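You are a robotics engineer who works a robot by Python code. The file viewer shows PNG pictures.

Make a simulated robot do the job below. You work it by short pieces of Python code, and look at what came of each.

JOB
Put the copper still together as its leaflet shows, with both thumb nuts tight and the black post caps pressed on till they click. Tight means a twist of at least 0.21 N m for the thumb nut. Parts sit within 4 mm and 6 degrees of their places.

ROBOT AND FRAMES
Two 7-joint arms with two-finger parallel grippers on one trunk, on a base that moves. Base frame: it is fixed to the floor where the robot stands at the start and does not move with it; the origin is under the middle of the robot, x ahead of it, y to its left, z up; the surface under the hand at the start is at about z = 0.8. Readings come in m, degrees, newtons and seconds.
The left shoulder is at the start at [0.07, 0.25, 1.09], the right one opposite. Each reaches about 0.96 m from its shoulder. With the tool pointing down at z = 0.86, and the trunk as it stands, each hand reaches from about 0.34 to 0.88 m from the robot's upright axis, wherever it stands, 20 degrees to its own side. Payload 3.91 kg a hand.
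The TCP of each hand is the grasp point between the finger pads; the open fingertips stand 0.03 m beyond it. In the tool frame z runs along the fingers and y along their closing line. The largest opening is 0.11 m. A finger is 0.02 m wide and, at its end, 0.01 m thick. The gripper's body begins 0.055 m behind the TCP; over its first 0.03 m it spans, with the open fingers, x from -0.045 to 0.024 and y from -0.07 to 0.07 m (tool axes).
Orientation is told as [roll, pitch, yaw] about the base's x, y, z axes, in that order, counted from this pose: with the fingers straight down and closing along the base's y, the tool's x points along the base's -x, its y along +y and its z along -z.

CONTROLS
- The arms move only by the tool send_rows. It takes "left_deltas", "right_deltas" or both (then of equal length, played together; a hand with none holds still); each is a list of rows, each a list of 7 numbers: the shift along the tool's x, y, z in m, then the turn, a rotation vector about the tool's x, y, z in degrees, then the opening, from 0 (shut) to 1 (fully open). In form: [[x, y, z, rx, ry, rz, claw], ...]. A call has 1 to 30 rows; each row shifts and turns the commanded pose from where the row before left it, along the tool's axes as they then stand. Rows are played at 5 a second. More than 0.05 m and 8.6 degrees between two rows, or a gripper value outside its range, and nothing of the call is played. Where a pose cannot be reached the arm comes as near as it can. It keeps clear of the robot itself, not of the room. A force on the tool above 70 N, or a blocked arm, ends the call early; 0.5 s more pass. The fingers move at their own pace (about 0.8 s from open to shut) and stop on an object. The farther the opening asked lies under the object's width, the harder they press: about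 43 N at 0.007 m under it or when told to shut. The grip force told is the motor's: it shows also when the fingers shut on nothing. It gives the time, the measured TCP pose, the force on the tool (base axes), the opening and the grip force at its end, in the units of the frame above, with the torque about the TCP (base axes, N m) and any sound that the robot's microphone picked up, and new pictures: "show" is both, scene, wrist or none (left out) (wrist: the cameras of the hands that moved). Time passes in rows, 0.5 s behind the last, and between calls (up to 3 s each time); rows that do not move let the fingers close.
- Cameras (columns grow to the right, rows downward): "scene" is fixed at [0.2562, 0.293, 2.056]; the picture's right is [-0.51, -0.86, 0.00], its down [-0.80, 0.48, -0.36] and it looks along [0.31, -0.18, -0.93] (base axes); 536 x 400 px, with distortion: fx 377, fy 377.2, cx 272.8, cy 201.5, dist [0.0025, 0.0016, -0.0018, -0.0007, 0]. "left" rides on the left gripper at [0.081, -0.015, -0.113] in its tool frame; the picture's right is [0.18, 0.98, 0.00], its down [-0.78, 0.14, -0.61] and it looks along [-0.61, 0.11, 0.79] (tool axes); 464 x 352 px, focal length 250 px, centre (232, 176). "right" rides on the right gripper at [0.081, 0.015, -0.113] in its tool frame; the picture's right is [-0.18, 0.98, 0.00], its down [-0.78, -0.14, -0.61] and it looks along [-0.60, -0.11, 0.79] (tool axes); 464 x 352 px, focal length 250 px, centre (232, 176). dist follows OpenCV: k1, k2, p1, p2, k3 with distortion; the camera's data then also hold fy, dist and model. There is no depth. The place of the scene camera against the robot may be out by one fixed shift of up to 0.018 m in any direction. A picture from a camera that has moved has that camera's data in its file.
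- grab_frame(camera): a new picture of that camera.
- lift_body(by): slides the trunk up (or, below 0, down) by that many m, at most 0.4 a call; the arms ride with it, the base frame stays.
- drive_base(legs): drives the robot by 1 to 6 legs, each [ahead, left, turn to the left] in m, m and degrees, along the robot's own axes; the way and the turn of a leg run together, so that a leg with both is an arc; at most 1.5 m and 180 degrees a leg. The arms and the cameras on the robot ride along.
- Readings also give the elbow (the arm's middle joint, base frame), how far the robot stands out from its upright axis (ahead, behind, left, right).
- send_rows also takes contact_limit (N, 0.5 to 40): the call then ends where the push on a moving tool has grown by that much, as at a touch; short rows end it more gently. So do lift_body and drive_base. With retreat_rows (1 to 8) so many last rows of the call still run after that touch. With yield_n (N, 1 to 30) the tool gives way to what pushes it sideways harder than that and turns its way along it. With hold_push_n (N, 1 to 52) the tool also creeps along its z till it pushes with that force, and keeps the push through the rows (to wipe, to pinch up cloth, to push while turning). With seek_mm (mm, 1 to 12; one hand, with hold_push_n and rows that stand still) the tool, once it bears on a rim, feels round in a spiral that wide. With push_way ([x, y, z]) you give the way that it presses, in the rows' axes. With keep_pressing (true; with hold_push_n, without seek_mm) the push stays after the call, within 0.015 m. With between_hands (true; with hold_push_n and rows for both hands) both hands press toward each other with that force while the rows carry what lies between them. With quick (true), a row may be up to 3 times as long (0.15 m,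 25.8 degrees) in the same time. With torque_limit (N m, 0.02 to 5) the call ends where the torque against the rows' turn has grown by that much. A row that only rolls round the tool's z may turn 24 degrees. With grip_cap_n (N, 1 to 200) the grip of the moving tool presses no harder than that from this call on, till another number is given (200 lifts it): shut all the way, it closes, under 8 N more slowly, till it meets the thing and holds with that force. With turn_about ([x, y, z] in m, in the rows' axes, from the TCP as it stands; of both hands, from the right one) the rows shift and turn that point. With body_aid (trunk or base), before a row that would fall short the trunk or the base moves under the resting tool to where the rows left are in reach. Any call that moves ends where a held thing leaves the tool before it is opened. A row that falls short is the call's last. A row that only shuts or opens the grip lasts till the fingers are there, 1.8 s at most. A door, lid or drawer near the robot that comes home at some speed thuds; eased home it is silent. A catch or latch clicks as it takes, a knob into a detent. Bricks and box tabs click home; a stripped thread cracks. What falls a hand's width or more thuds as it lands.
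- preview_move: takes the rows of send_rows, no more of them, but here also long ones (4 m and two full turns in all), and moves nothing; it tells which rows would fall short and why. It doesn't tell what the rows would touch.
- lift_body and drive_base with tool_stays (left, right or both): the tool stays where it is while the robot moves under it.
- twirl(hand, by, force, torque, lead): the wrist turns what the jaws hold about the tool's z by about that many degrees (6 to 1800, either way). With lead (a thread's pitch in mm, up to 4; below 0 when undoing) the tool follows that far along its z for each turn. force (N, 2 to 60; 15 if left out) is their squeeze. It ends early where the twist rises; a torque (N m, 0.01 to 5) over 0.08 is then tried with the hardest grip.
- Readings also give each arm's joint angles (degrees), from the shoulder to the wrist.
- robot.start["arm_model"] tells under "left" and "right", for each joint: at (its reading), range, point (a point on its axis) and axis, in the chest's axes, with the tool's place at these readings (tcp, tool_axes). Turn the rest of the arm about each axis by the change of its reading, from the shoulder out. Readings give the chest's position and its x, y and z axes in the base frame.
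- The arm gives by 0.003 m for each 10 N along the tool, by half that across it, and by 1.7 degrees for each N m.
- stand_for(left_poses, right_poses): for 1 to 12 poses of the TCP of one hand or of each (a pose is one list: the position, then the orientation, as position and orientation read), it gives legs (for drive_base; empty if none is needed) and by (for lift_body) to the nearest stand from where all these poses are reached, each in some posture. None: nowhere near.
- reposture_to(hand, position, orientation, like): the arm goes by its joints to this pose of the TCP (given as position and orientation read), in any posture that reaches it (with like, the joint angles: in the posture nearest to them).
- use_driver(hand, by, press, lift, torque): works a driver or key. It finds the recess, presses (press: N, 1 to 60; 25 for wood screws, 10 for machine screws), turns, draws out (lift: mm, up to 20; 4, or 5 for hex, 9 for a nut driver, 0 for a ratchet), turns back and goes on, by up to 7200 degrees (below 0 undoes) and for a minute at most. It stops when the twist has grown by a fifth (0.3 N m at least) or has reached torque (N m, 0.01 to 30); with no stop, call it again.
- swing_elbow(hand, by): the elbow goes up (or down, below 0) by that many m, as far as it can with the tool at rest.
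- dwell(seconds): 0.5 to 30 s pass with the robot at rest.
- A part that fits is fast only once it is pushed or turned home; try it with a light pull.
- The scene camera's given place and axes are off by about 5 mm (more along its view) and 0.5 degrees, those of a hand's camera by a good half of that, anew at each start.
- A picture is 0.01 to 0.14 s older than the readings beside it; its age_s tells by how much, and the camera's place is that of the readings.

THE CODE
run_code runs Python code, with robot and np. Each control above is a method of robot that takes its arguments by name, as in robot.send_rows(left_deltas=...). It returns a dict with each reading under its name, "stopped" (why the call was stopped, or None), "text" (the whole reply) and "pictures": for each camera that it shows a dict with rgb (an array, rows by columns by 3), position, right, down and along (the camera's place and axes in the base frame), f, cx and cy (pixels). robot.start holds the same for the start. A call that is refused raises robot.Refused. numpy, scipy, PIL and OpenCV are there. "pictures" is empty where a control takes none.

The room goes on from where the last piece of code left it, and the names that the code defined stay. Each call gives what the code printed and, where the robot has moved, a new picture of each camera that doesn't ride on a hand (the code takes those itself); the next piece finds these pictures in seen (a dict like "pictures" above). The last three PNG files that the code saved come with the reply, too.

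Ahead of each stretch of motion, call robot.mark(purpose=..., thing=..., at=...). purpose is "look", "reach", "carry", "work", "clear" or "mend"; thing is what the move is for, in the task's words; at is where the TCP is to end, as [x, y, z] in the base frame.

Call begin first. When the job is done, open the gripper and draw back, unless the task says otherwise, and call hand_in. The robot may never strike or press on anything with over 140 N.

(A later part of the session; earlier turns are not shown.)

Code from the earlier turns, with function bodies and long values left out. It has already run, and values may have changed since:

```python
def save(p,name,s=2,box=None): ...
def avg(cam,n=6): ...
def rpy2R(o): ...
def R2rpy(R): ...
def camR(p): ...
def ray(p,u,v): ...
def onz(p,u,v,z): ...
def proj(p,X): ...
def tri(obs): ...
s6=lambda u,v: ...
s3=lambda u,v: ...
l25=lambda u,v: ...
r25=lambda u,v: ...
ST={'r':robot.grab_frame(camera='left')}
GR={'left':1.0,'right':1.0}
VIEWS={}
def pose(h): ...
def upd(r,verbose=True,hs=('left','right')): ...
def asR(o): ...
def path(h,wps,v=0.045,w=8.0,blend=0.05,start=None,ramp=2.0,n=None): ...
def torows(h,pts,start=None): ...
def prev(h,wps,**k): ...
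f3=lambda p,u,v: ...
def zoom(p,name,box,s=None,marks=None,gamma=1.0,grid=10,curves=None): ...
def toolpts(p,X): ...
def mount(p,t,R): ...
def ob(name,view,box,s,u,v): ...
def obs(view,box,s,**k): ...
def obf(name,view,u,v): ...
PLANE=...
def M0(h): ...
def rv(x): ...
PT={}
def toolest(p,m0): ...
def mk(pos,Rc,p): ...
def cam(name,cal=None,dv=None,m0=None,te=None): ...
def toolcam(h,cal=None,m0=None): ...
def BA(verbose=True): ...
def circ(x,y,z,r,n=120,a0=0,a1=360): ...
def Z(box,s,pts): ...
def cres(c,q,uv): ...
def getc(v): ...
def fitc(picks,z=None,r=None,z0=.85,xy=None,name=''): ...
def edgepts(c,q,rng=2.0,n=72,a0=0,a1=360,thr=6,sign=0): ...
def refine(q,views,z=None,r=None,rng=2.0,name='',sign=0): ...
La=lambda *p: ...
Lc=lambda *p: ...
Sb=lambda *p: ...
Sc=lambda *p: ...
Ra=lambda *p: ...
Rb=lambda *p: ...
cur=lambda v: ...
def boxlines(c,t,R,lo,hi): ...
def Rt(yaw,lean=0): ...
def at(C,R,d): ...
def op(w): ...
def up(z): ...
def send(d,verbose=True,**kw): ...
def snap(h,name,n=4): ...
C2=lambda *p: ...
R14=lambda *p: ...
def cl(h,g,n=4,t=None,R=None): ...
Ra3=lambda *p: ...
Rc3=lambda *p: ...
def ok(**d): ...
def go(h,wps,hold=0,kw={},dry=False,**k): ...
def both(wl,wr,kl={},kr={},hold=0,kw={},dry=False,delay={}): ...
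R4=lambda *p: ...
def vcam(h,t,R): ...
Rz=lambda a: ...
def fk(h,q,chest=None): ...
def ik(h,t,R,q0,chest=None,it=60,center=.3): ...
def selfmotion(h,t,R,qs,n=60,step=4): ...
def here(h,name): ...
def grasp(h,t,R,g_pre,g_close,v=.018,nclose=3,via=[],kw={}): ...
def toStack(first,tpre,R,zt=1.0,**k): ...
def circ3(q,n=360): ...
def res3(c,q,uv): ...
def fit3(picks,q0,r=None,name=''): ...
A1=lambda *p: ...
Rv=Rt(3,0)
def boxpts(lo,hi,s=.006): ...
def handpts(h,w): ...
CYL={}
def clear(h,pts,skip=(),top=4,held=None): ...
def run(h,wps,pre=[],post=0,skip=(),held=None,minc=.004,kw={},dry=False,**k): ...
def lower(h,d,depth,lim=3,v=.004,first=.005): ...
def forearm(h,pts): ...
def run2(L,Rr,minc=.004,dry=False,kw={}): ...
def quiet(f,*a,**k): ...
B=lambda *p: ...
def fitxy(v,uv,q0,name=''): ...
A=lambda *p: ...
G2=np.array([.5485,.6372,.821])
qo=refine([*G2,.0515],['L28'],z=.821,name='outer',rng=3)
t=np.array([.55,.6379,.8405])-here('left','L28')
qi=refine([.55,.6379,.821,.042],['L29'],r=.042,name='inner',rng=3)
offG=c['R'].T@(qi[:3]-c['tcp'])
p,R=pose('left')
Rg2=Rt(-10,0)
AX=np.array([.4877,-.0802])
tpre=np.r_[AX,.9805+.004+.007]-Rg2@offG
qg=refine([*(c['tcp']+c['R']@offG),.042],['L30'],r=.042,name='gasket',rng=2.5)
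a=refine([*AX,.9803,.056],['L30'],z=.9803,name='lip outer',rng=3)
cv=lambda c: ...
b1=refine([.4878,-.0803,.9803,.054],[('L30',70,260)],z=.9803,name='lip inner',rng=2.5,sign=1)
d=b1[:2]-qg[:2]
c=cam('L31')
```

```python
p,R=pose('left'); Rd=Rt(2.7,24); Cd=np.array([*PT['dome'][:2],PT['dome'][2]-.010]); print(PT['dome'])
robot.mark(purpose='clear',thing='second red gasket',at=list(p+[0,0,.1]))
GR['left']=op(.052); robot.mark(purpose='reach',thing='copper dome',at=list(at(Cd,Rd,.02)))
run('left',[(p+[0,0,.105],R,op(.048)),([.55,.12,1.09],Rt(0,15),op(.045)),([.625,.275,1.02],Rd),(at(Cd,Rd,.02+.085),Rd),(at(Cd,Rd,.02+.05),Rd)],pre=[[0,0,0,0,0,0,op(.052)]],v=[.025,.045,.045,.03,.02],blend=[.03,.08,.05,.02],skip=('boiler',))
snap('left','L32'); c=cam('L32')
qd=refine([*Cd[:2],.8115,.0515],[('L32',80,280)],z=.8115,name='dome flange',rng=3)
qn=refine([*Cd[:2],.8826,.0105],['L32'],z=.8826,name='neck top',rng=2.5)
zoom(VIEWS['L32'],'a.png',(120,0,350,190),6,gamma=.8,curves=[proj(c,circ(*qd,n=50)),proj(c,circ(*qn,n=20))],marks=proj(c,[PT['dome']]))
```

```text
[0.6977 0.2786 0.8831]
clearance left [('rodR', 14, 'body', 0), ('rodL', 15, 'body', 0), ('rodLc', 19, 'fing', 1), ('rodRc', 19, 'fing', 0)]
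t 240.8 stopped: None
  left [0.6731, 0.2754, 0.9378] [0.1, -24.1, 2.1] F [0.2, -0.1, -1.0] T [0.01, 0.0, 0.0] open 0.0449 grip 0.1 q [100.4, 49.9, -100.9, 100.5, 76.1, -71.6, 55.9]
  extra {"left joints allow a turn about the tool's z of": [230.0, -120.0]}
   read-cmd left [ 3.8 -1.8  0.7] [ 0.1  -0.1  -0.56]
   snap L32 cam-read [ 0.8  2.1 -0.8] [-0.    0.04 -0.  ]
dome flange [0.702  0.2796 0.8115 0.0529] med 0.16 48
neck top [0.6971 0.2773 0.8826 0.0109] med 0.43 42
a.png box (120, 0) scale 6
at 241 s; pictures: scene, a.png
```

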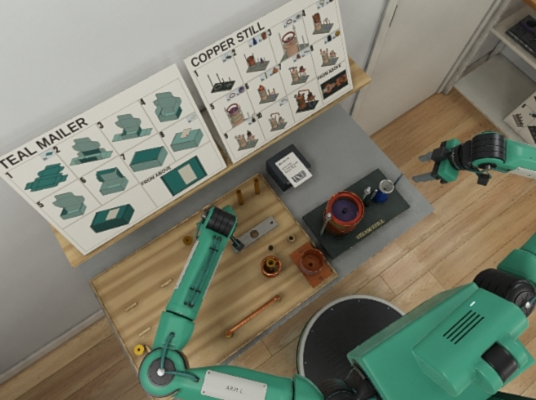

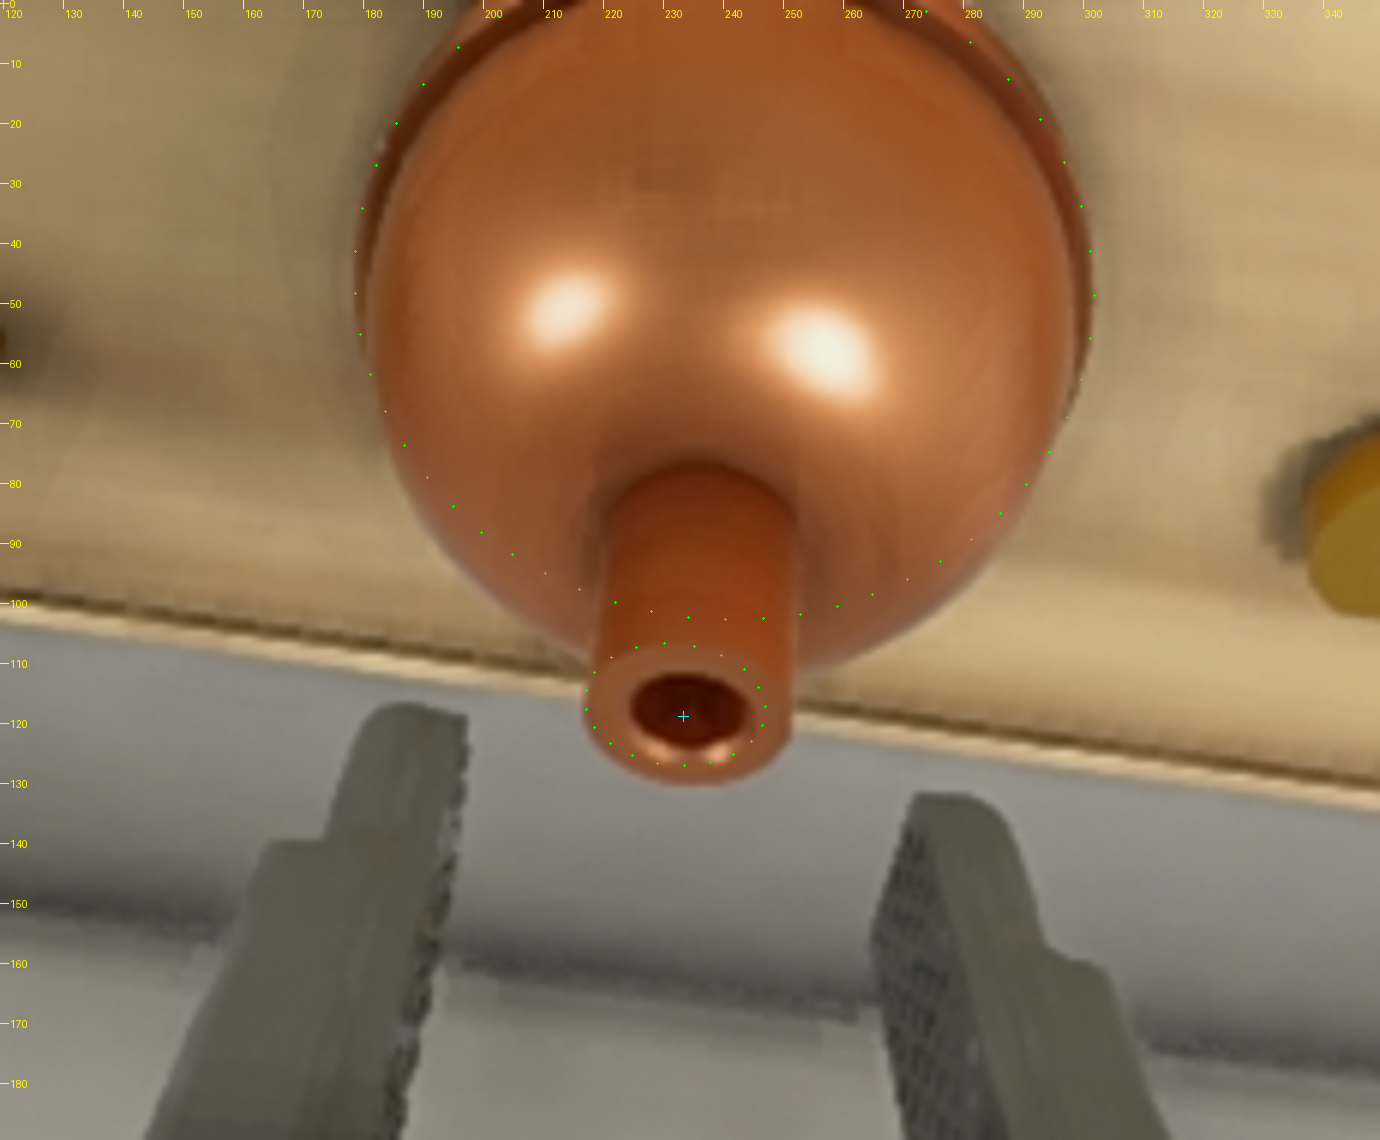

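```python
Cd=np.array([.6985,.2793,.873]); t=at(Cd,Rd,.02)-here('left','L32')
grasp('left',t,Rd,op(.038),op(.015))
snap('left','L33'); c=cam('L33')
qd=refine([.6985,.2793,.8075,.0515],[('L33',100,260)],z=.8075,r=.0515,name='dome foot',rng=3); offD=qd[:3]-c['tcp']; print(offD)
zoom(VIEWS['L33'],'a.png',(120,0,350,190),5,gamma=.8,curves=[proj(c,circ(*qd,n=50)),proj(c,circ(*qd[:2],.883,.0123,n=20))])
assert .021<ST['r']['left_opening']<.027 and abs(offD[1])<.003
p,R=pose('left'); del CYL['dome'],CYL['dometop']
heldD=(np.r_[circ(0,0,0,.052,40),circ(0,0,.02,.047,30)]+offD)@Rd
tpre=np.r_[AX,.9805+.006]-offD
robot.mark(purpose='carry',thing='copper dome onto the column',at=list(np.r_[AX,.9756]-offD))
run('left',[(p+[-.008,0,.04],Rd),([.60,.25,1.05],Rd),([.53,.09,1.165],Rd),([tpre[0],-.02,1.165],Rd),([*tpre[:2],1.155],Rd),(tpre+[0,0,.03],Rd),(tpre,Rd)],v=[.02,.04,.045,.04,.03,.02,.012],blend=[.02,.06,.06,.03,.02,.01],held=heldD)
snap('left','L34');snap('right','R29'); c=cam('L34'); b=c['tcp']+offD; print(b)
cv=lambda c:[proj(c,circ(*b,.0515,n=50)),proj(c,circ(*AX,.9803,.056,n=60))]
zoom(VIEWS['L34'],'b.png',(100,0,370,190),6,gamma=.75,curves=cv(c),marks=proj(c,[PT[k] for k in ('rodL','rodR','colL','colR')]))
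zoom(VIEWS['R29'],'c.png',(310,70,464,210),8,gamma=.75,curves=cv(cam('R29')))
```

```text
t 243.0 stopped: None
  left [0.6895, 0.2775, 0.8931] [0.2, -24.2, 2.6] F [1.1, 0.5, 0.8] T [0.03, 0.04, -0.01] open 0.0251 grip 42.9 q [95.9, 48.3, -101.6, 97.3, 72.6, -67.8, 56.4]
  extra {'left_mean force': [0.36, -0.03, 0.3], 'right_mean force': [0.53, -0.04, 0.23], "left joints allow a turn about the tool's z of": [230.0, -120.0]}
   read-cmd left [ 3.4 -2.3  2.1] [ 0.29 -0.29 -0.58]
   snap L33 cam-read [-0.1  0.8 -1.3] [-0.04 -0.03 -0.04]
dome foot [0.699  0.2789 0.8075 0.0515] med 0.3 46
[ 0.0095  0.0011 -0.085 ]
a.png box (120, 0) scale 5
clearance left [('boiler', 6, 'held', 22), ('rodLc', 9, 'held', 19), ('rodRc', 10, 'held', 19), ('rodL', 16, 'held', 18)]
t 248.0 stopped: None
  left [0.4787, -0.0809, 1.0717] [-0.5, -23.6, 2.9] F [-0.9, -0.4, -2.4] T [0.01, 0.0, -0.03] open 0.0251 grip 42.8 q [117.7, 8.3, -92.2, 106.7, 93.3, -87.9, 101.0]
  extra {"left joints allow a turn about the tool's z of": [270.0, -70.0]}
   read-cmd left [-0.6 -0.7 -0.5] [-0.19  0.09 -0.58]
   snap L34 cam-read [ 0.8 -0.3  0.2] [ 0.05 -0.04  0.1 ]
   snap R29 cam-read [ 0.3 -1.4 -0.1] [-0.06 -0.02  0.03]
[ 0.4886 -0.0799  0.9869]
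b.png box (100, 0) scale 6
c.png box (310, 70) scale 8
at 248 s; pictures: scene, a.png, b.png, c.png
```

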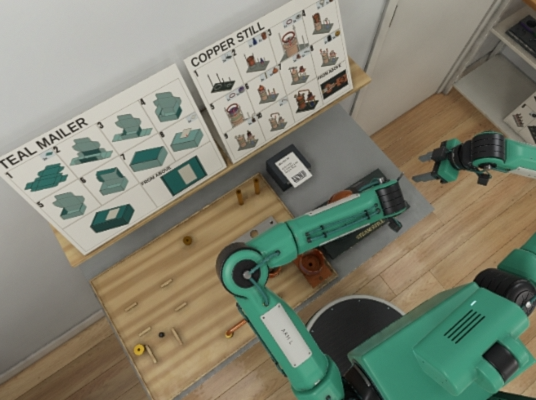

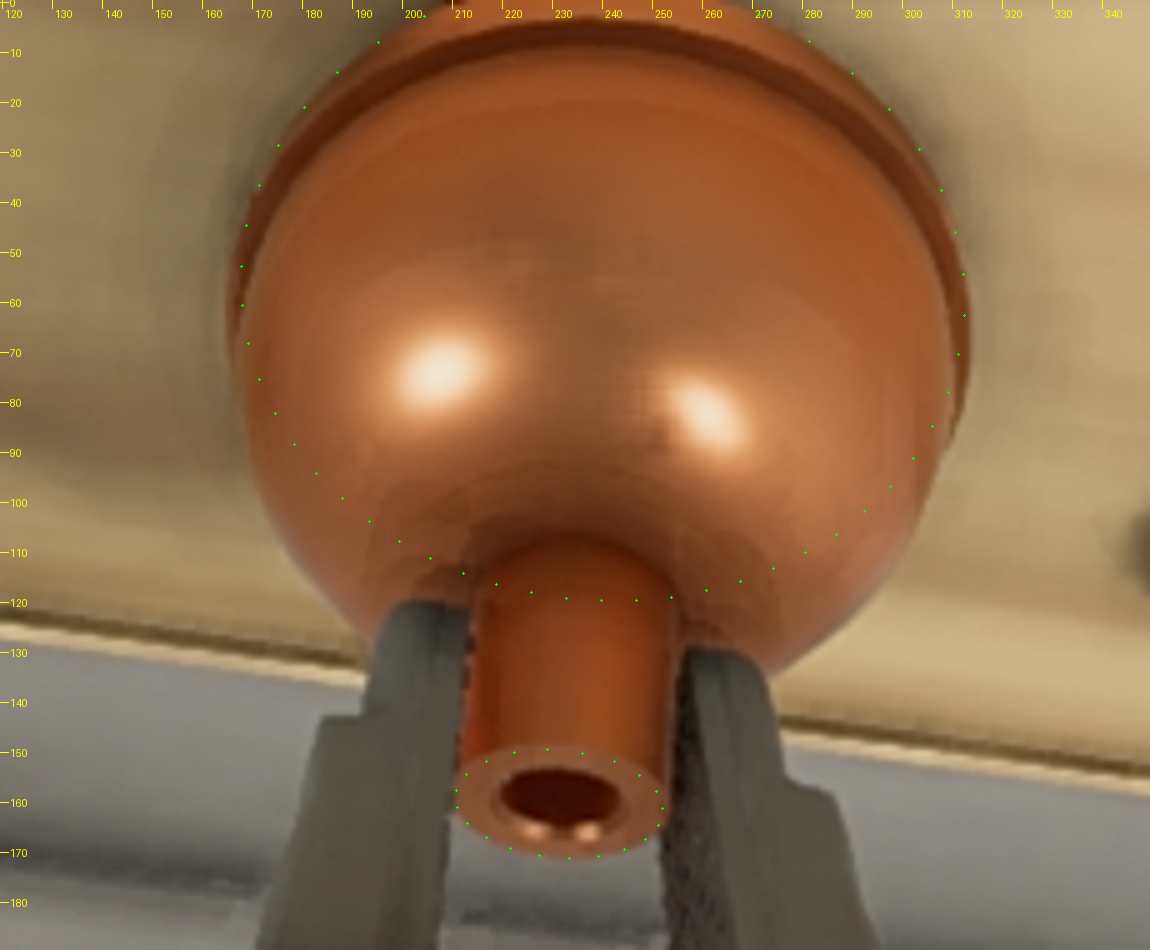

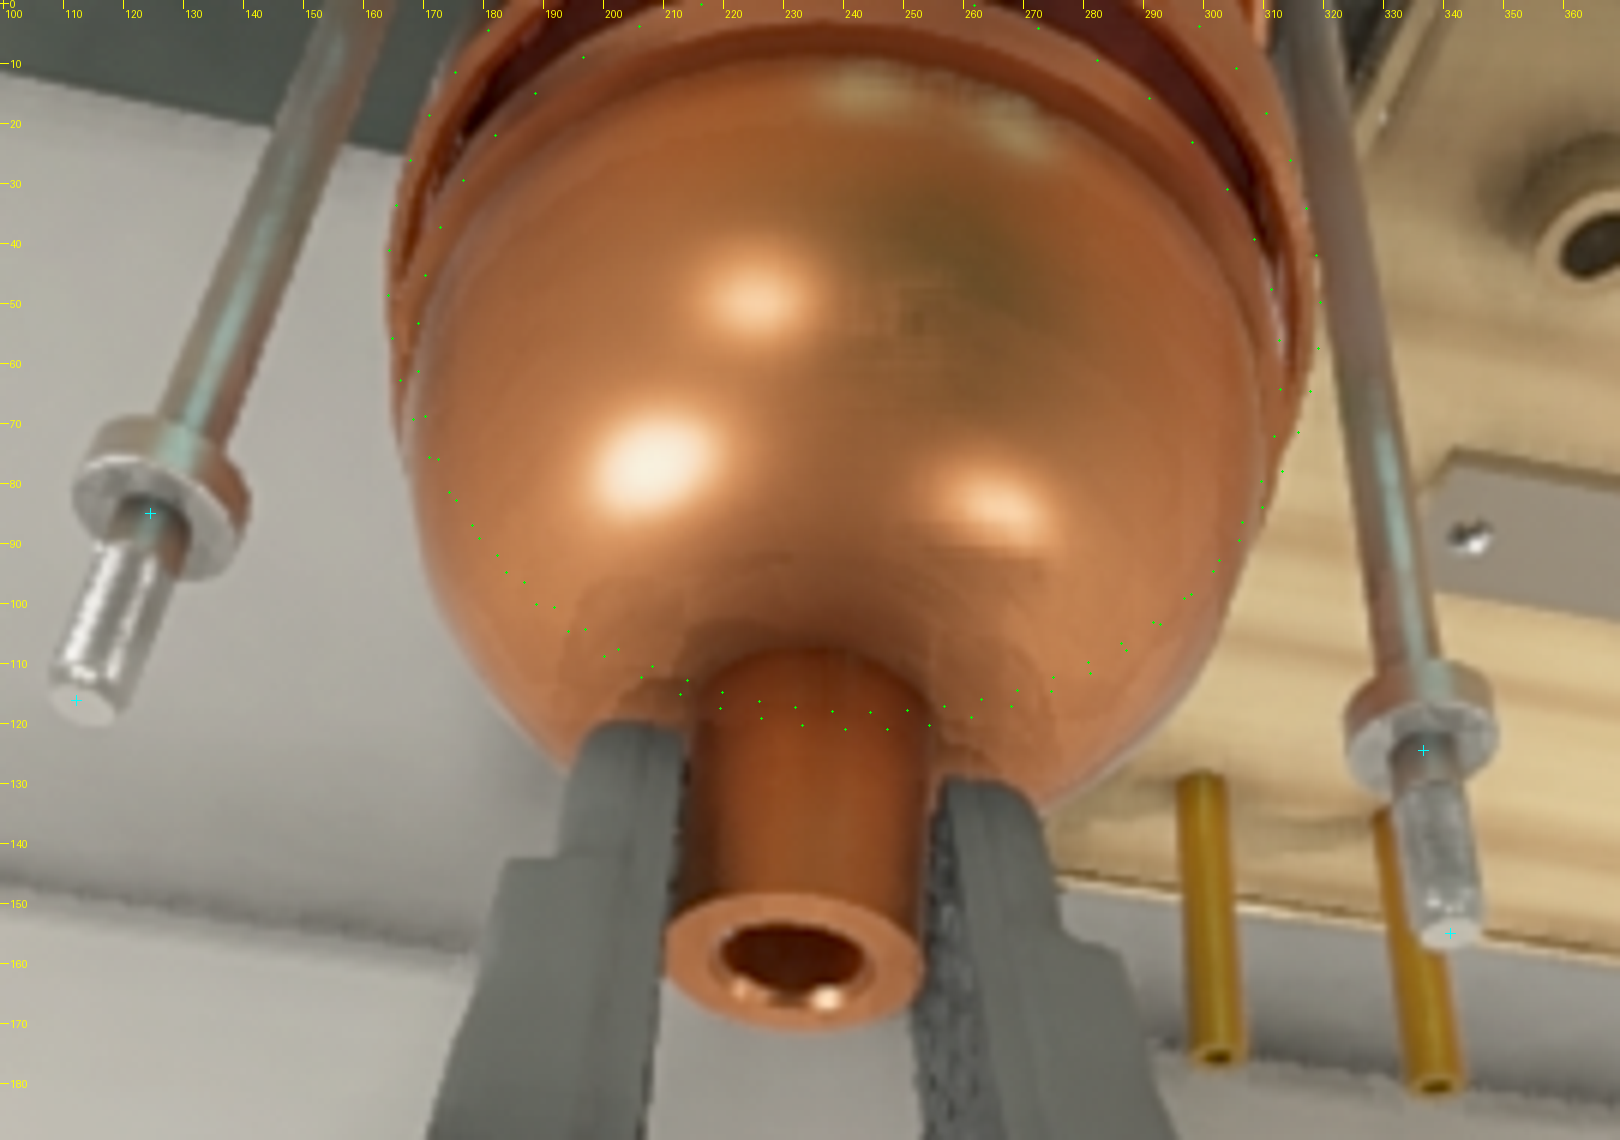

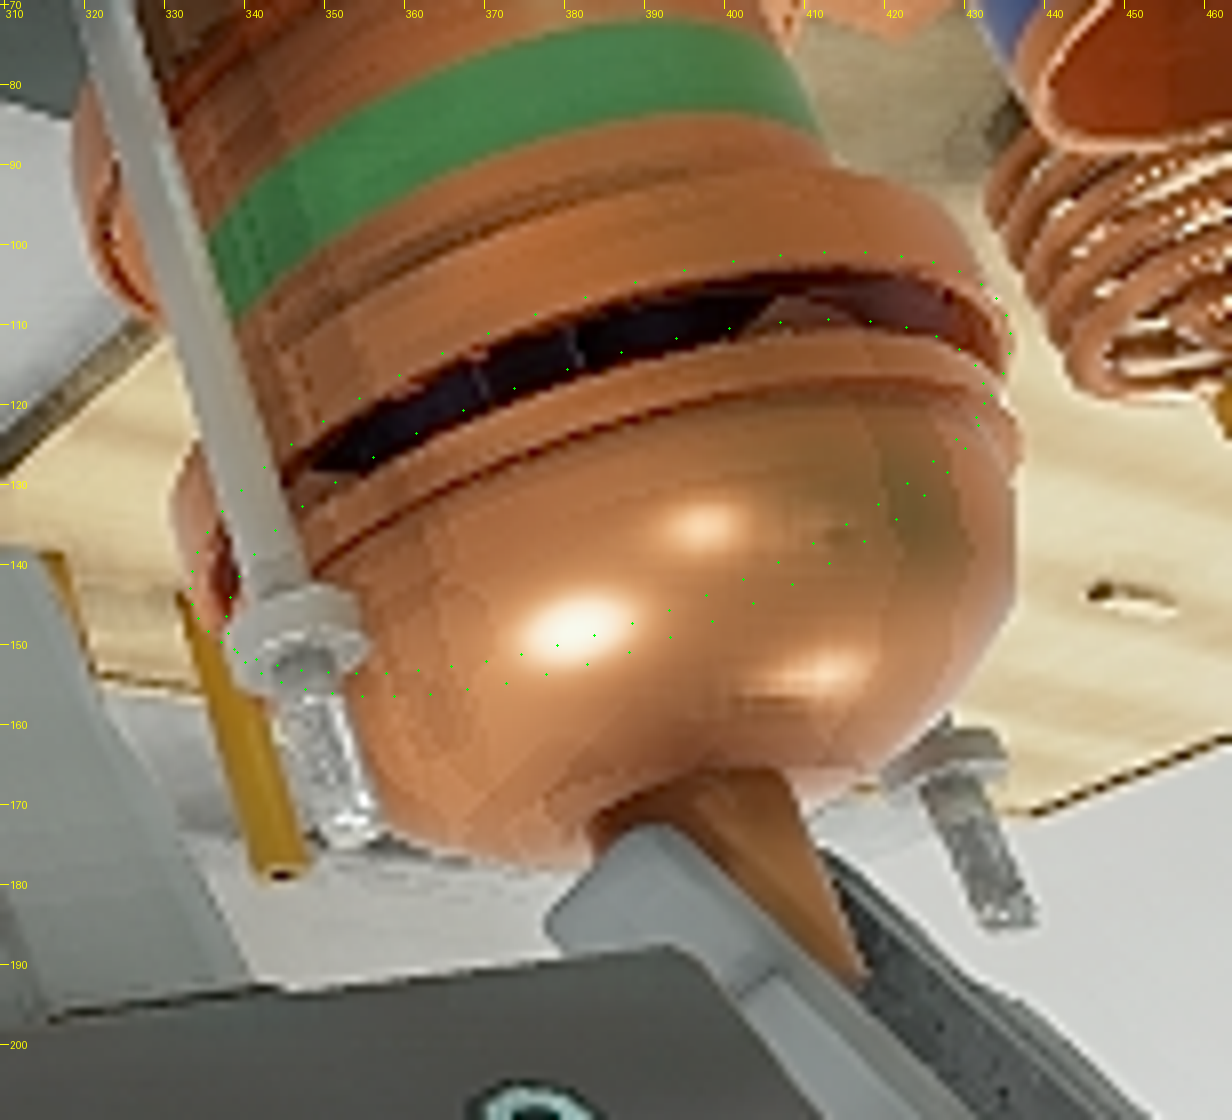

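```python
A=lambda *p:Z((100,0),6,p); B=lambda *p:Z((310,70),8,p)
c33=cam('L33'); b=c['tcp']+c['R']@c33['R'].T@offD; print(b)
ft=refine([*b,.0515],[('L34',105,255),('R29',175,290)],r=.0515,name='foot',rng=2.5,sign=-1)
lp=refine([*AX,.9803,.054],[('L34',105,255),('R29',175,290)],r=.054,name='lip inner',rng=2.5,sign=1)
ftL=refine([*b,.0515],[('L34',105,255)],z=ft[2],r=.0515,name='foot L',rng=2.5,sign=-1)
lpL=refine([*AX,.9803,.054],[('L34',105,255)],z=lp[2],r=.054,name='lip L',rng=2.5,sign=1)
d=((lp-ft)+(lpL-ftL))[:2]/2; print(d*1e3)
```

```text
[ 0.4878 -0.0808  0.9868]
foot [ 0.4865 -0.0809  0.99    0.0515] med 0.19 117
lip inner [ 0.4873 -0.0807  0.9812  0.054 ] med 0.18 102
foot L [ 0.4865 -0.0809  0.99    0.0515] med 0.15 48
lip L [ 0.4873 -0.0807  0.9812  0.054 ] med 0.14 33
[0.7971 0.2434]
at 248 s; pictures: none, as the robot has not moved
```

```python
lower('left',d,.021,lim=6,v=.0025,first=.002)
snap('left','L35');snap('right','R30'); c=cam('L35'); print(c['tcp']-cam('L34')['tcp']+ft[:3])
zoom(VIEWS['L35'],'b.png',(100,0,370,190),5,gamma=.75)
zoom(VIEWS['R30'],'c.png',(310,70,464,210),7,gamma=.75)
```

```text
t 250.2 stopped: stopped in row 9 (left hand): the force on the tool changed by as much as was asked; the commanded pose now lies on the row's line, as far along as the tool got
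  left [0.4801, -0.0799, 1.0594] [-0.2, -23.9, 2.7] F [-0.5, -0.1, -3.3] T [0.01, 0.06, -0.01] open 0.0251 grip 43.2 q [116.8, 8.1, -93.1, 107.5, 91.8, -87.5, 101.7]
  extra {"left joints allow a turn about the tool's z of": [270.0, -70.0], 'stopped in row 9 (left hand)': "the force on the tool changed by as much as was asked; the commanded pose now lies on the row's line, as far along as the tool got"}
   read-cmd left [0.6 0.8 8.7] [ 0.29 -0.29 -0.08]
moved [  1.4   1.  -12.3]
   snap L35 cam-read [-0.7 -0.3  0.3] [0.01 0.01 0.01]
   snap R30 cam-read [ 0.3 -1.3 -0.1] [-0.05 -0.01  0.04]
[ 0.4872 -0.08    0.9777]
b.png box (100, 0) scale 5
c.png box (310, 70) scale 7
at 250 s; pictures: scene, b.png, c.png
```

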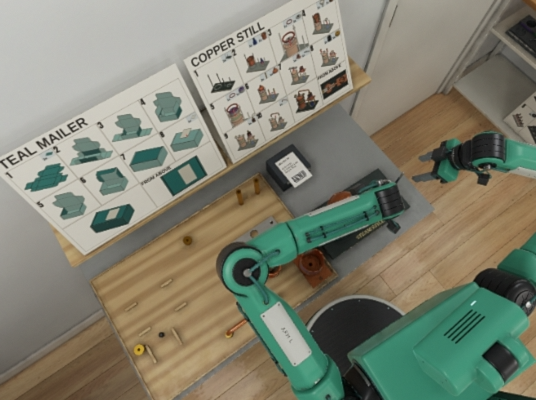

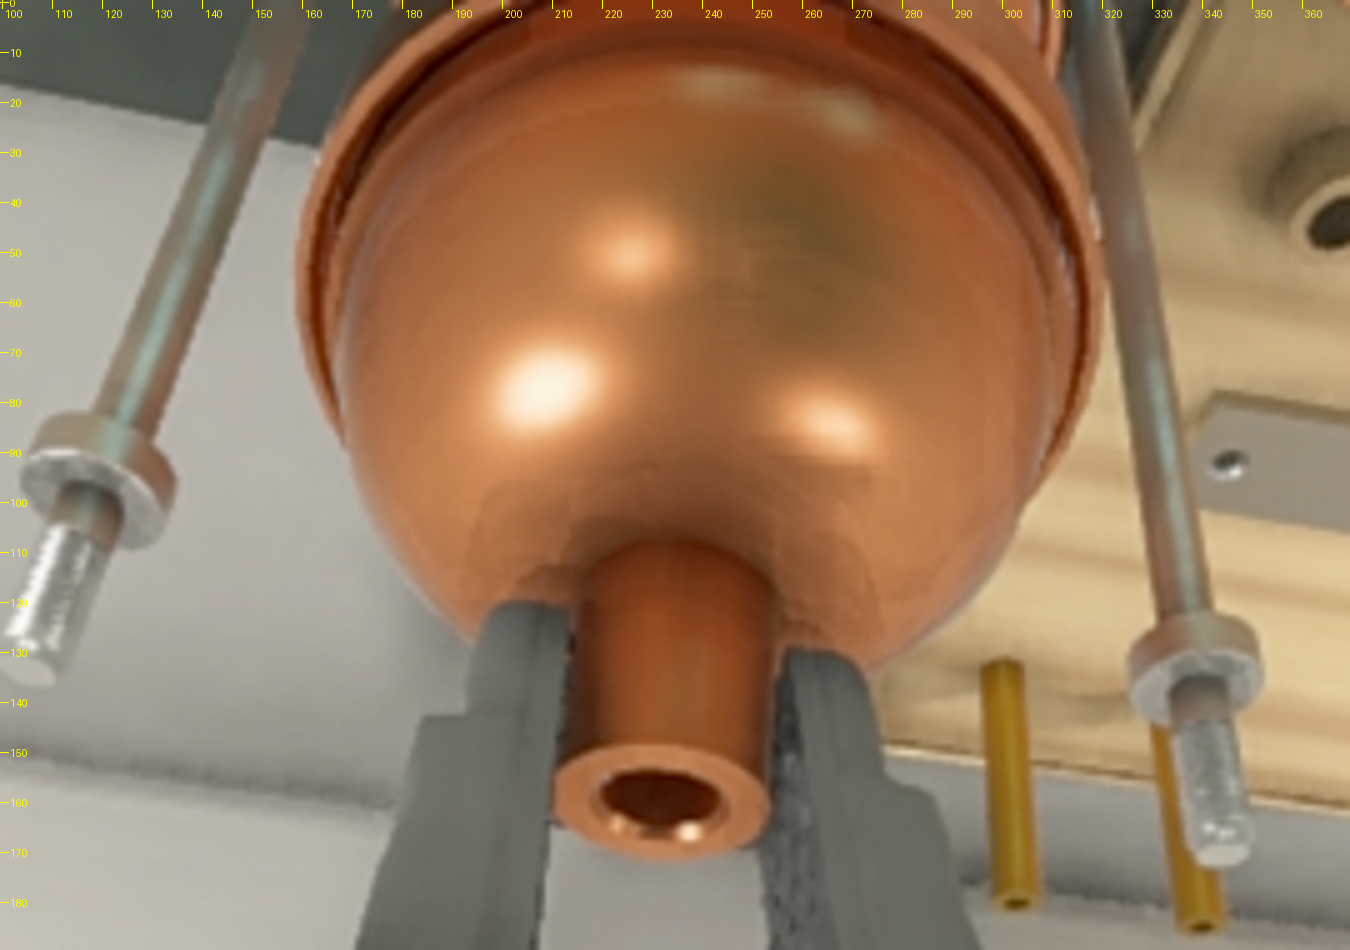

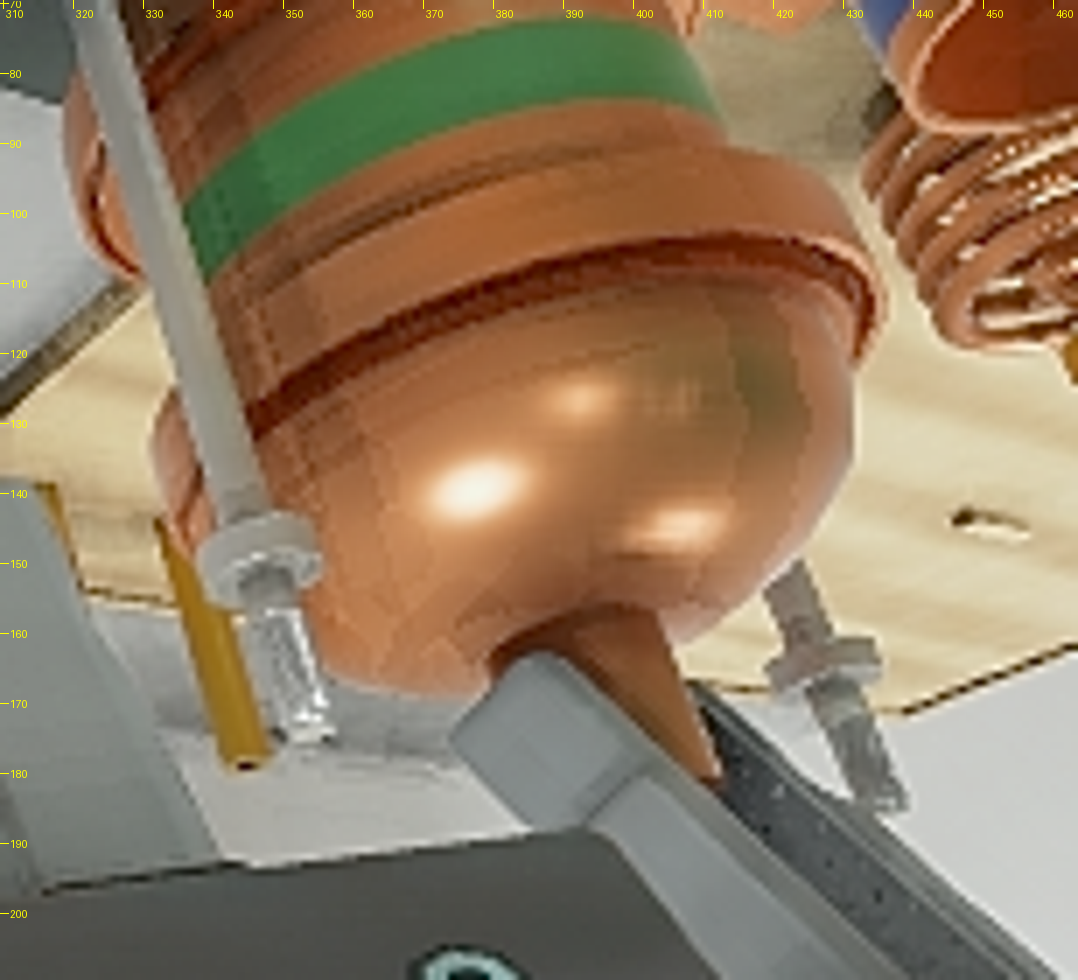

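```python
obs('L34',(100,0),6,rodR=(86,706),colR=(152,516),rodL=(1451,932),colL=(1423,746),sl1=(1218,1056),sl2=(1436,1086),barh1=(1471,536))
obs('L35',(100,0),5,rodR=(31,672),colR=(91,499),rodL=(1224,851),colL=(1198,685),sl1=(1016,903),sl2=(1200,927),barh1=(1230,464))
obs('R29',(310,70),8,sl2=(282,875),colR=(298,658),rodR=(349,834),rodL=(1008,915),colL=(952,777))
obs('S',(190,165),9,sl1=(596,135),sl2=(437,238))
obs('L26',(120,0),6,sl1=(1089,1102),sl2=(1306,1133),rodL=(1338,983),colL=(1309,785))
obs('R19',(130,20),7,post2=(160,1124),foot2=(181,200),baseFR=(402,546))
PLANE.append(['sl1','sl2'])
BA(['rodL','rodR','colL','colR','sl1','sl2','post1','post2','foot1','foot2','barh1','barh2'])
```

```text
cost 90.83021745361813 511
S [15.0117  5.5994  7.5613] [-0.6226 -0.2064  0.0508]
left [-2.0254 -0.1993  1.7464] [-0.5728  0.0593 -0.0772]
right [-0.6528  0.4724 -0.387 ] [-0.1767 -0.1859 -0.0985]
fg [0.0097 0.0297 0.0007]
L0 [-0.0367  0.0791 -0.1072] [-0.0091  0.0056  0.0043]
L1 [-0.1574  0.1551  0.004 ] [-0.0025  0.0016 -0.0073]
L26 [-0.6506  0.1909 -0.9193] [ 0.0087  0.0121 -0.0135]
L34 [-0.0545  0.0262  0.2158] [ 0.0053 -0.0082  0.01  ]
L35 [ 0.1032 -0.4307  0.017 ] [-0.0204 -0.0084  0.0169]
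L5 [ 0.0241 -0.1569 -0.0006] [ 0.0046 -0.0092  0.0045]
R0 [0.1579 0.953  0.0135] [-0.0374  0.0122  0.0161]
R1 [ 0.1839 -0.2818  0.4034] [ 0.0038 -0.0019 -0.011 ]
R19 [-0.1893  0.0158 -0.0324] [ 0.0105  0.0157 -0.0013]
R29 [-0.0786  0.073   0.0738] [ 0.0024 -0.0019  0.0157]
R3 [-0.3164 -0.1266 -0.6714] [-0.0051  0.022  -0.0262]
R4 [ 0.5388 -0.114   0.2784] [ 0.0047 -0.007  -0.0077]
R6 [ 0.4164 -0.1755  0.4308] [ 0.0224 -0.0491  0.0226]
leaf1 [ 0.0135 -0.0002  0.0043] [ 0.0002 -0.      0.0006]
post2 [ 0.4985 -0.3214  0.95  ] {'R0': [0.2, -0.3], 'S': [0.3, -0.0], 'R6': [-0.3, -0.4], 'R19': [0.4, 0.2]}
post1 [ 0.4935 -0.2097  0.9498] {'R0': [0.2, -0.4], 'S': [-0.1, 0.2], 'R3': [-0.2, 0.5]}
rodR [ 0.4909 -0.1527  1.0461] {'R0': [0.2, 0.1], 'S': [0.1, -0.2], 'L34': [-0.3, -0.1], 'L35': [-0.2, -0.4], 'R29': [0.4, -0.1]}
colR [ 0.4906 -0.1531  1.0202] {'R0': [-0.0, 0.7], 'L34': [0.3, 0.1], 'L35': [0.2, -0.1], 'R29': [0.1, -0.4]}
foot2 [ 0.4986 -0.3214  0.8354] {'R0': [-0.3, 0.2], 'R3': [0.2, -0.4], 'R4': [0.1, 0.2], 'R19': [-0.3, -0.1]}
foot1 [ 0.4934 -0.2096  0.8353] {'R0': [0.2, 0.1], 'R3': [-0.1, -0.1], 'R4': [-0.2, -0.1], 'R6': [0.1, 0.4]}
rodL [ 0.484  -0.0088  1.0458] {'R0': [0.0, 0.1], 'S': [0.0, -1.1], 'L5': [-0.1, 0.1], 'R6': [0.6, -0.2], 'L34': [-0.0, -0.1], 'L35': [-0.4, 0.2], 'R29': [0.2, 1.2], 'L26': [0.4, -0.9]}
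colL [ 0.4837 -0.0087  1.0201] {'R0': [-0.2, -0.1], 'L5': [0.1, -0.3], 'L34': [0.3, 0.1], 'L35': [0.0, 0.1], 'R29': [-0.6, -0.1], 'L26': [-0.2, 0.5]}
barh1 [0.6094 0.1104 0.8161] {'R0': [0.1, 0.2], 'S': [-0.2, 0.0], 'R1': [-0.1, -0.2], 'L34': [-0.1, -0.2], 'L35': [0.1, -0.0]}
barh2 [0.598  0.2538 0.8161] {'R0': [-0.0, 0.1], 'L0': [0.1, -0.7], 'S': [-0.1, -0.2]}
sl1 [0.7353 0.0942 0.9132] {'L34': [-0.2, 0.2], 'L35': [0.1, 0.1], 'S': [-0.0, 0.3], 'L26': [-0.2, -0.1]}
sl2 [0.73   0.164  0.9132] {'L34': [-0.2, 0.3], 'L35': [0.1, 0.2], 'R29': [-0.3, -0.1], 'S': [0.0, 0.1], 'L26': [0.2, -0.4]}
at 250 s; pictures: none, as the robot has not moved
```

```python
CYL['sl1']=(*PT['sl1'][:2],.007,.8,.914); CYL['sl2']=(*PT['sl2'][:2],.007,.8,.914)
CYL['domeA']=(.4875,-.0802,.047,.98,1.005); CYL['domeB']=(.4875,-.0802,.035,1.0,1.022); CYL['neck']=(.4875,-.0802,.0125,1.0,1.052)
p,R=pose('left'); Rs=Rt(3,30)
robot.mark(purpose='clear',thing='copper dome',at=[.50,.45,1.06])
rows=torows('left',[(p+[0,0,-.0013],R,GR['left'])]); rows+=[[0,0,0,0,0,0,op(.042)]]*2
send({'left':rows},verbose=False); p,R=pose('left')
C1=np.array([*PT['sl1'][:2],.903]); Rbar=Rt(-85,0)
robot.mark(purpose='reach',thing='first brass sleeve (left hand draws back)',at=list(at(C1,Rs,.02)))
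run2(dict(wps=[(p+[-.02,0,.05],R),([.47,.15,1.13],Rt(-15,15),op(.055)),([.50,.45,1.06],Rt(-50,0),op(.06))],k=dict(v=[.025,.045,.045],blend=[.03,.08]),skip=('neck','domeB')),
     dict(delay=7,wps=[([.54,-.25,1.12],Rt(20,30),op(.045)),([.62,-.02,1.11],Rs,op(.036)),([.665,.094,1.02],Rs),(at(C1,Rs,.02+.08),Rs),(at(C1,Rs,.02+.045),Rs)],k=dict(v=[.04,.045,.04,.03,.018],blend=[.06,.06,.04,.02])))
snap('right','R31'); c=cam('R31')
zoom(VIEWS['R31'],'a.png',(150,0,400,190),6,gamma=.8,marks=proj(c,[PT['sl1'],PT['sl2'],[*PT['sl1'][:2],.8075],[*PT['sl2'][:2],.8075]]))
S4=avg('scene',6); S4['hand']=None; VIEWS['S4']=S4
```

```text
clearance left [('domeA', 28, 'fing', 0), ('rodLc', 34, 'fing', 0), ('rodRc', 35, 'fing', 0), ('rodL', 36, 'fing', 3)]
forearm left 151 ('neck', 0) end q [ 110.   74.  -90.  105.  101. -107.  -17.] elbow [0.19 0.63 1.14]
clearance right [('sl1', 27, 'fing', 17), ('sl2', 41, 'fing', 17), ('shelf', 45, 'wrist', 17), ('label', 58, 'fing', 17)]
forearm right 58 ('neck', 17) end q [ 104.    2. -106.   75. -101.   69. -106.] elbow [ 0.46 -0.25  1.19]
rows 25 arms apart 0.228
t 257.2 stopped: None
  left [0.5005, 0.4518, 1.0607] [-0.1, 0.2, -50.3] F [-0.8, -0.6, -0.3] T [0.0, 0.02, 0.05] open 0.0604 grip 0.0 q [106.7, 73.7, -85.0, 105.9, 100.3, -108.8, -16.1]
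  right [0.703, 0.0935, 0.961] [-0.3, -29.9, 3.0] F [-0.8, -0.4, -0.3] T [0.03, 0.01, -0.01] open 0.0361 grip 0.0 q [104.6, 2.4, -105.6, 75.5, -101.3, 69.5, -105.5]
  extra {"left joints allow a turn about the tool's z of": [150.0, -190.0], "right joints allow a turn about the tool's z of": [310.0, -60.0]}
   read-cmd left [-2.7  1.2 -0.3] [-0.1   0.3   0.02]
   read-cmd right [-0.8  2.3  4.7] [-0.04 -0.37 -0.2 ]
   snap R31 cam-read [ 0.9 -0.2  0.1] [0.06 0.01 0.08]
a.png box (150, 0) scale 6
at 257 s; pictures: scene, a.png
```

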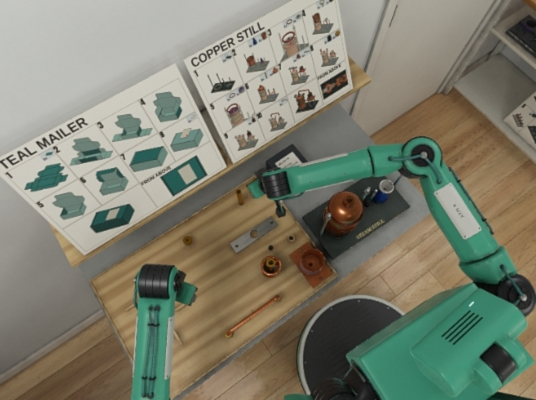

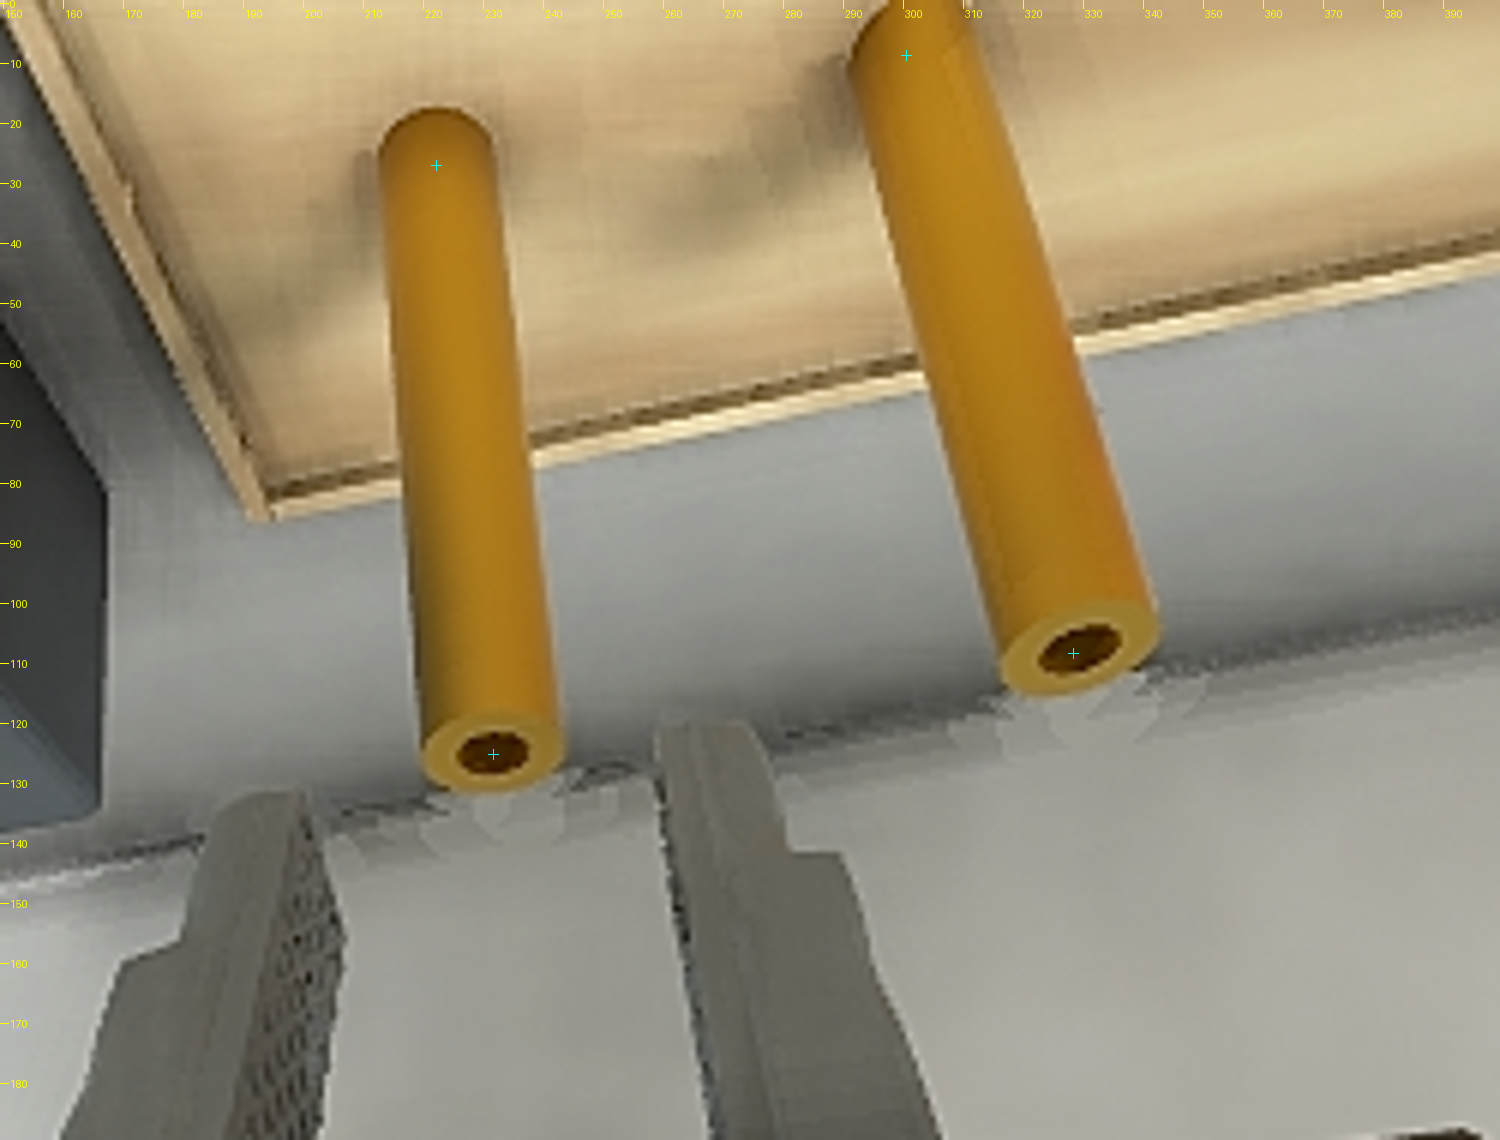

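```python
obs('R31',(150,0),6,sl1=(494,753),sl2=(1080,649))
C1=np.array([*PT['sl1'][:2],.901]); t=at(C1,Rs,.018)-here('right','R31')
grasp('right',t,Rs,op(.028),op(.009),v=.015)
snap('right','R32'); c=cam('R32')
def sleeve_in_hand(v,xy):
    c=cam(v)
    b=refine([*xy,.8075,.0085],[(v,100,260)],z=.8075,r=.0085,name='foot',rng=4)
    return b
b=sleeve_in_hand('R32',PT['sl1'][:2]); print(b[:3]-c['tcp'])
zoom(VIEWS['R32'],'a.png',(170,0,310,190),6,gamma=.8,curves=[proj(c,circ(*b,n=20)),proj(c,circ(*b[:2],.9132,.0085,n=20))])
```

```text
t 259.6 stopped: None
  right [0.7247, 0.0919, 0.9147] [0.4, -30.1, 2.7] F [0.9, 1.3, -0.2] T [0.15, 0.0, -0.01] open 0.0172 grip 34.8 q [101.0, 1.3, -108.4, 71.5, -103.0, 64.9, -106.4]
  extra {'left_mean force': [-0.15, 0.14, -0.12], 'right_mean force': [-0.1, 0.75, 0.15], "right joints allow a turn about the tool's z of": [310.0, -60.0]}
   read-cmd right [-1.7  0.3  3. ] [ 0.31 -0.45 -0.3 ]
   snap R32 cam-read [0.1 0.1 0. ] [-0.04  0.02  0.08]
foot [0.7341 0.0934 0.8075 0.0085] med 0.15 72
[ 0.0094  0.0015 -0.1072]
a.png box (170, 0) scale 6
at 260 s; pictures: scene, a.png
```

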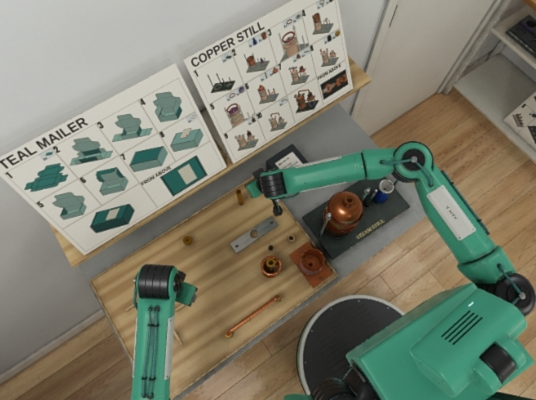

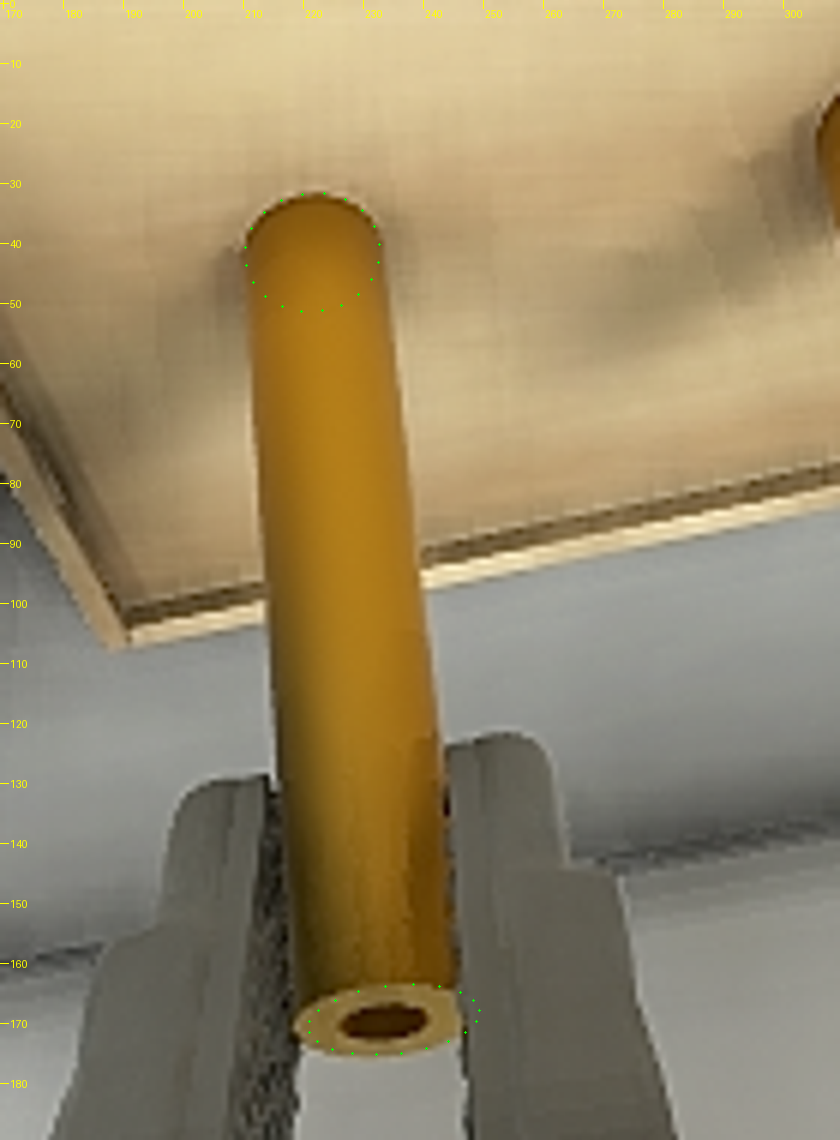

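```python
p,R=pose('right'); offL=np.array([.0094,.0005,-.1072]); del CYL['sl1']
heldL=(np.concatenate([circ(0,0,z,.0085,8) for z in np.arange(0,.106,.015)])+offL)@Rs
tpre=PT['post1']+[0,0,.007]-offL
robot.mark(purpose='carry',thing='first brass sleeve onto its post',at=list(PT['foot1']-offL))
wps=[(p+[-.002,0,.03],Rs),([.655,.06,1.045],Rs),([.60,-.08,1.10],Rs),([.55,-.21,1.11],Rs),([*tpre[:2],1.105],Rs),(tpre,Rs)]
K=dict(v=[.015,.035,.045,.04,.03,.012],blend=[.015,.05,.06,.04,.015])
forearm('right',path('right',wps,**K))
run('right',wps,held=heldL,**K)
snap('right','R33'); c=cam('R33'); f0=c['tcp']+offL
b=refine([*f0,.0085],[('R33',100,260)],z=f0[2],r=.0085,name='foot',rng=3); print(b[:3]-c['tcp'],PT['post1'])
zoom(VIEWS['R33'],'a.png',(170,0,290,70),12,gamma=.8,curves=[proj(c,circ(*b,n=20)),proj(c,circ(*PT['post1'],.0035,n=12))])
zoom(VIEWS['R33'],'b.png',(50,0,400,200),4,gamma=.8,marks=proj(c,[PT[k] for k in ('post1','post2','rodR','colR')]))
```

```text
forearm right 34 ('neck', 0) end q [ 123.   56. -101.  132.  -94.   81. -106.] elbow [ 0.27 -0.57  1.22]
clearance right [('post1', 7, 'held', 19), ('shelf', 28, 'wrist', 2), ('rodRc', 34, 'fing', 19), ('rodR', 37, 'fing', 19)]
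t 263.9 stopped: None
  right [0.486, -0.2117, 1.0645] [-0.4, -30.0, 3.6] F [-0.3, 0.5, -0.4] T [-0.03, -0.01, -0.02] open 0.0172 grip 35.1 q [123.8, 55.7, -101.6, 132.3, -93.9, 80.8, -106.5]
  extra {"right joints allow a turn about the tool's z of": [280.0, -60.0]}
   read-cmd right [-2.6 -0.8 -0.1] [-0.04 -0.47  0.1 ]
   snap R33 cam-read [ 0.5 -0.8  1.9] [0.06 0.07 0.12]
foot [ 0.4955 -0.2116  0.9582  0.0085] med 0.17 64
[ 0.0092  0.0004 -0.1072] [ 0.4935 -0.2097  0.9498]
a.png box (170, 0) scale 12
b.png box (50, 0) scale 4
at 264 s; pictures: scene, a.png, b.png
```

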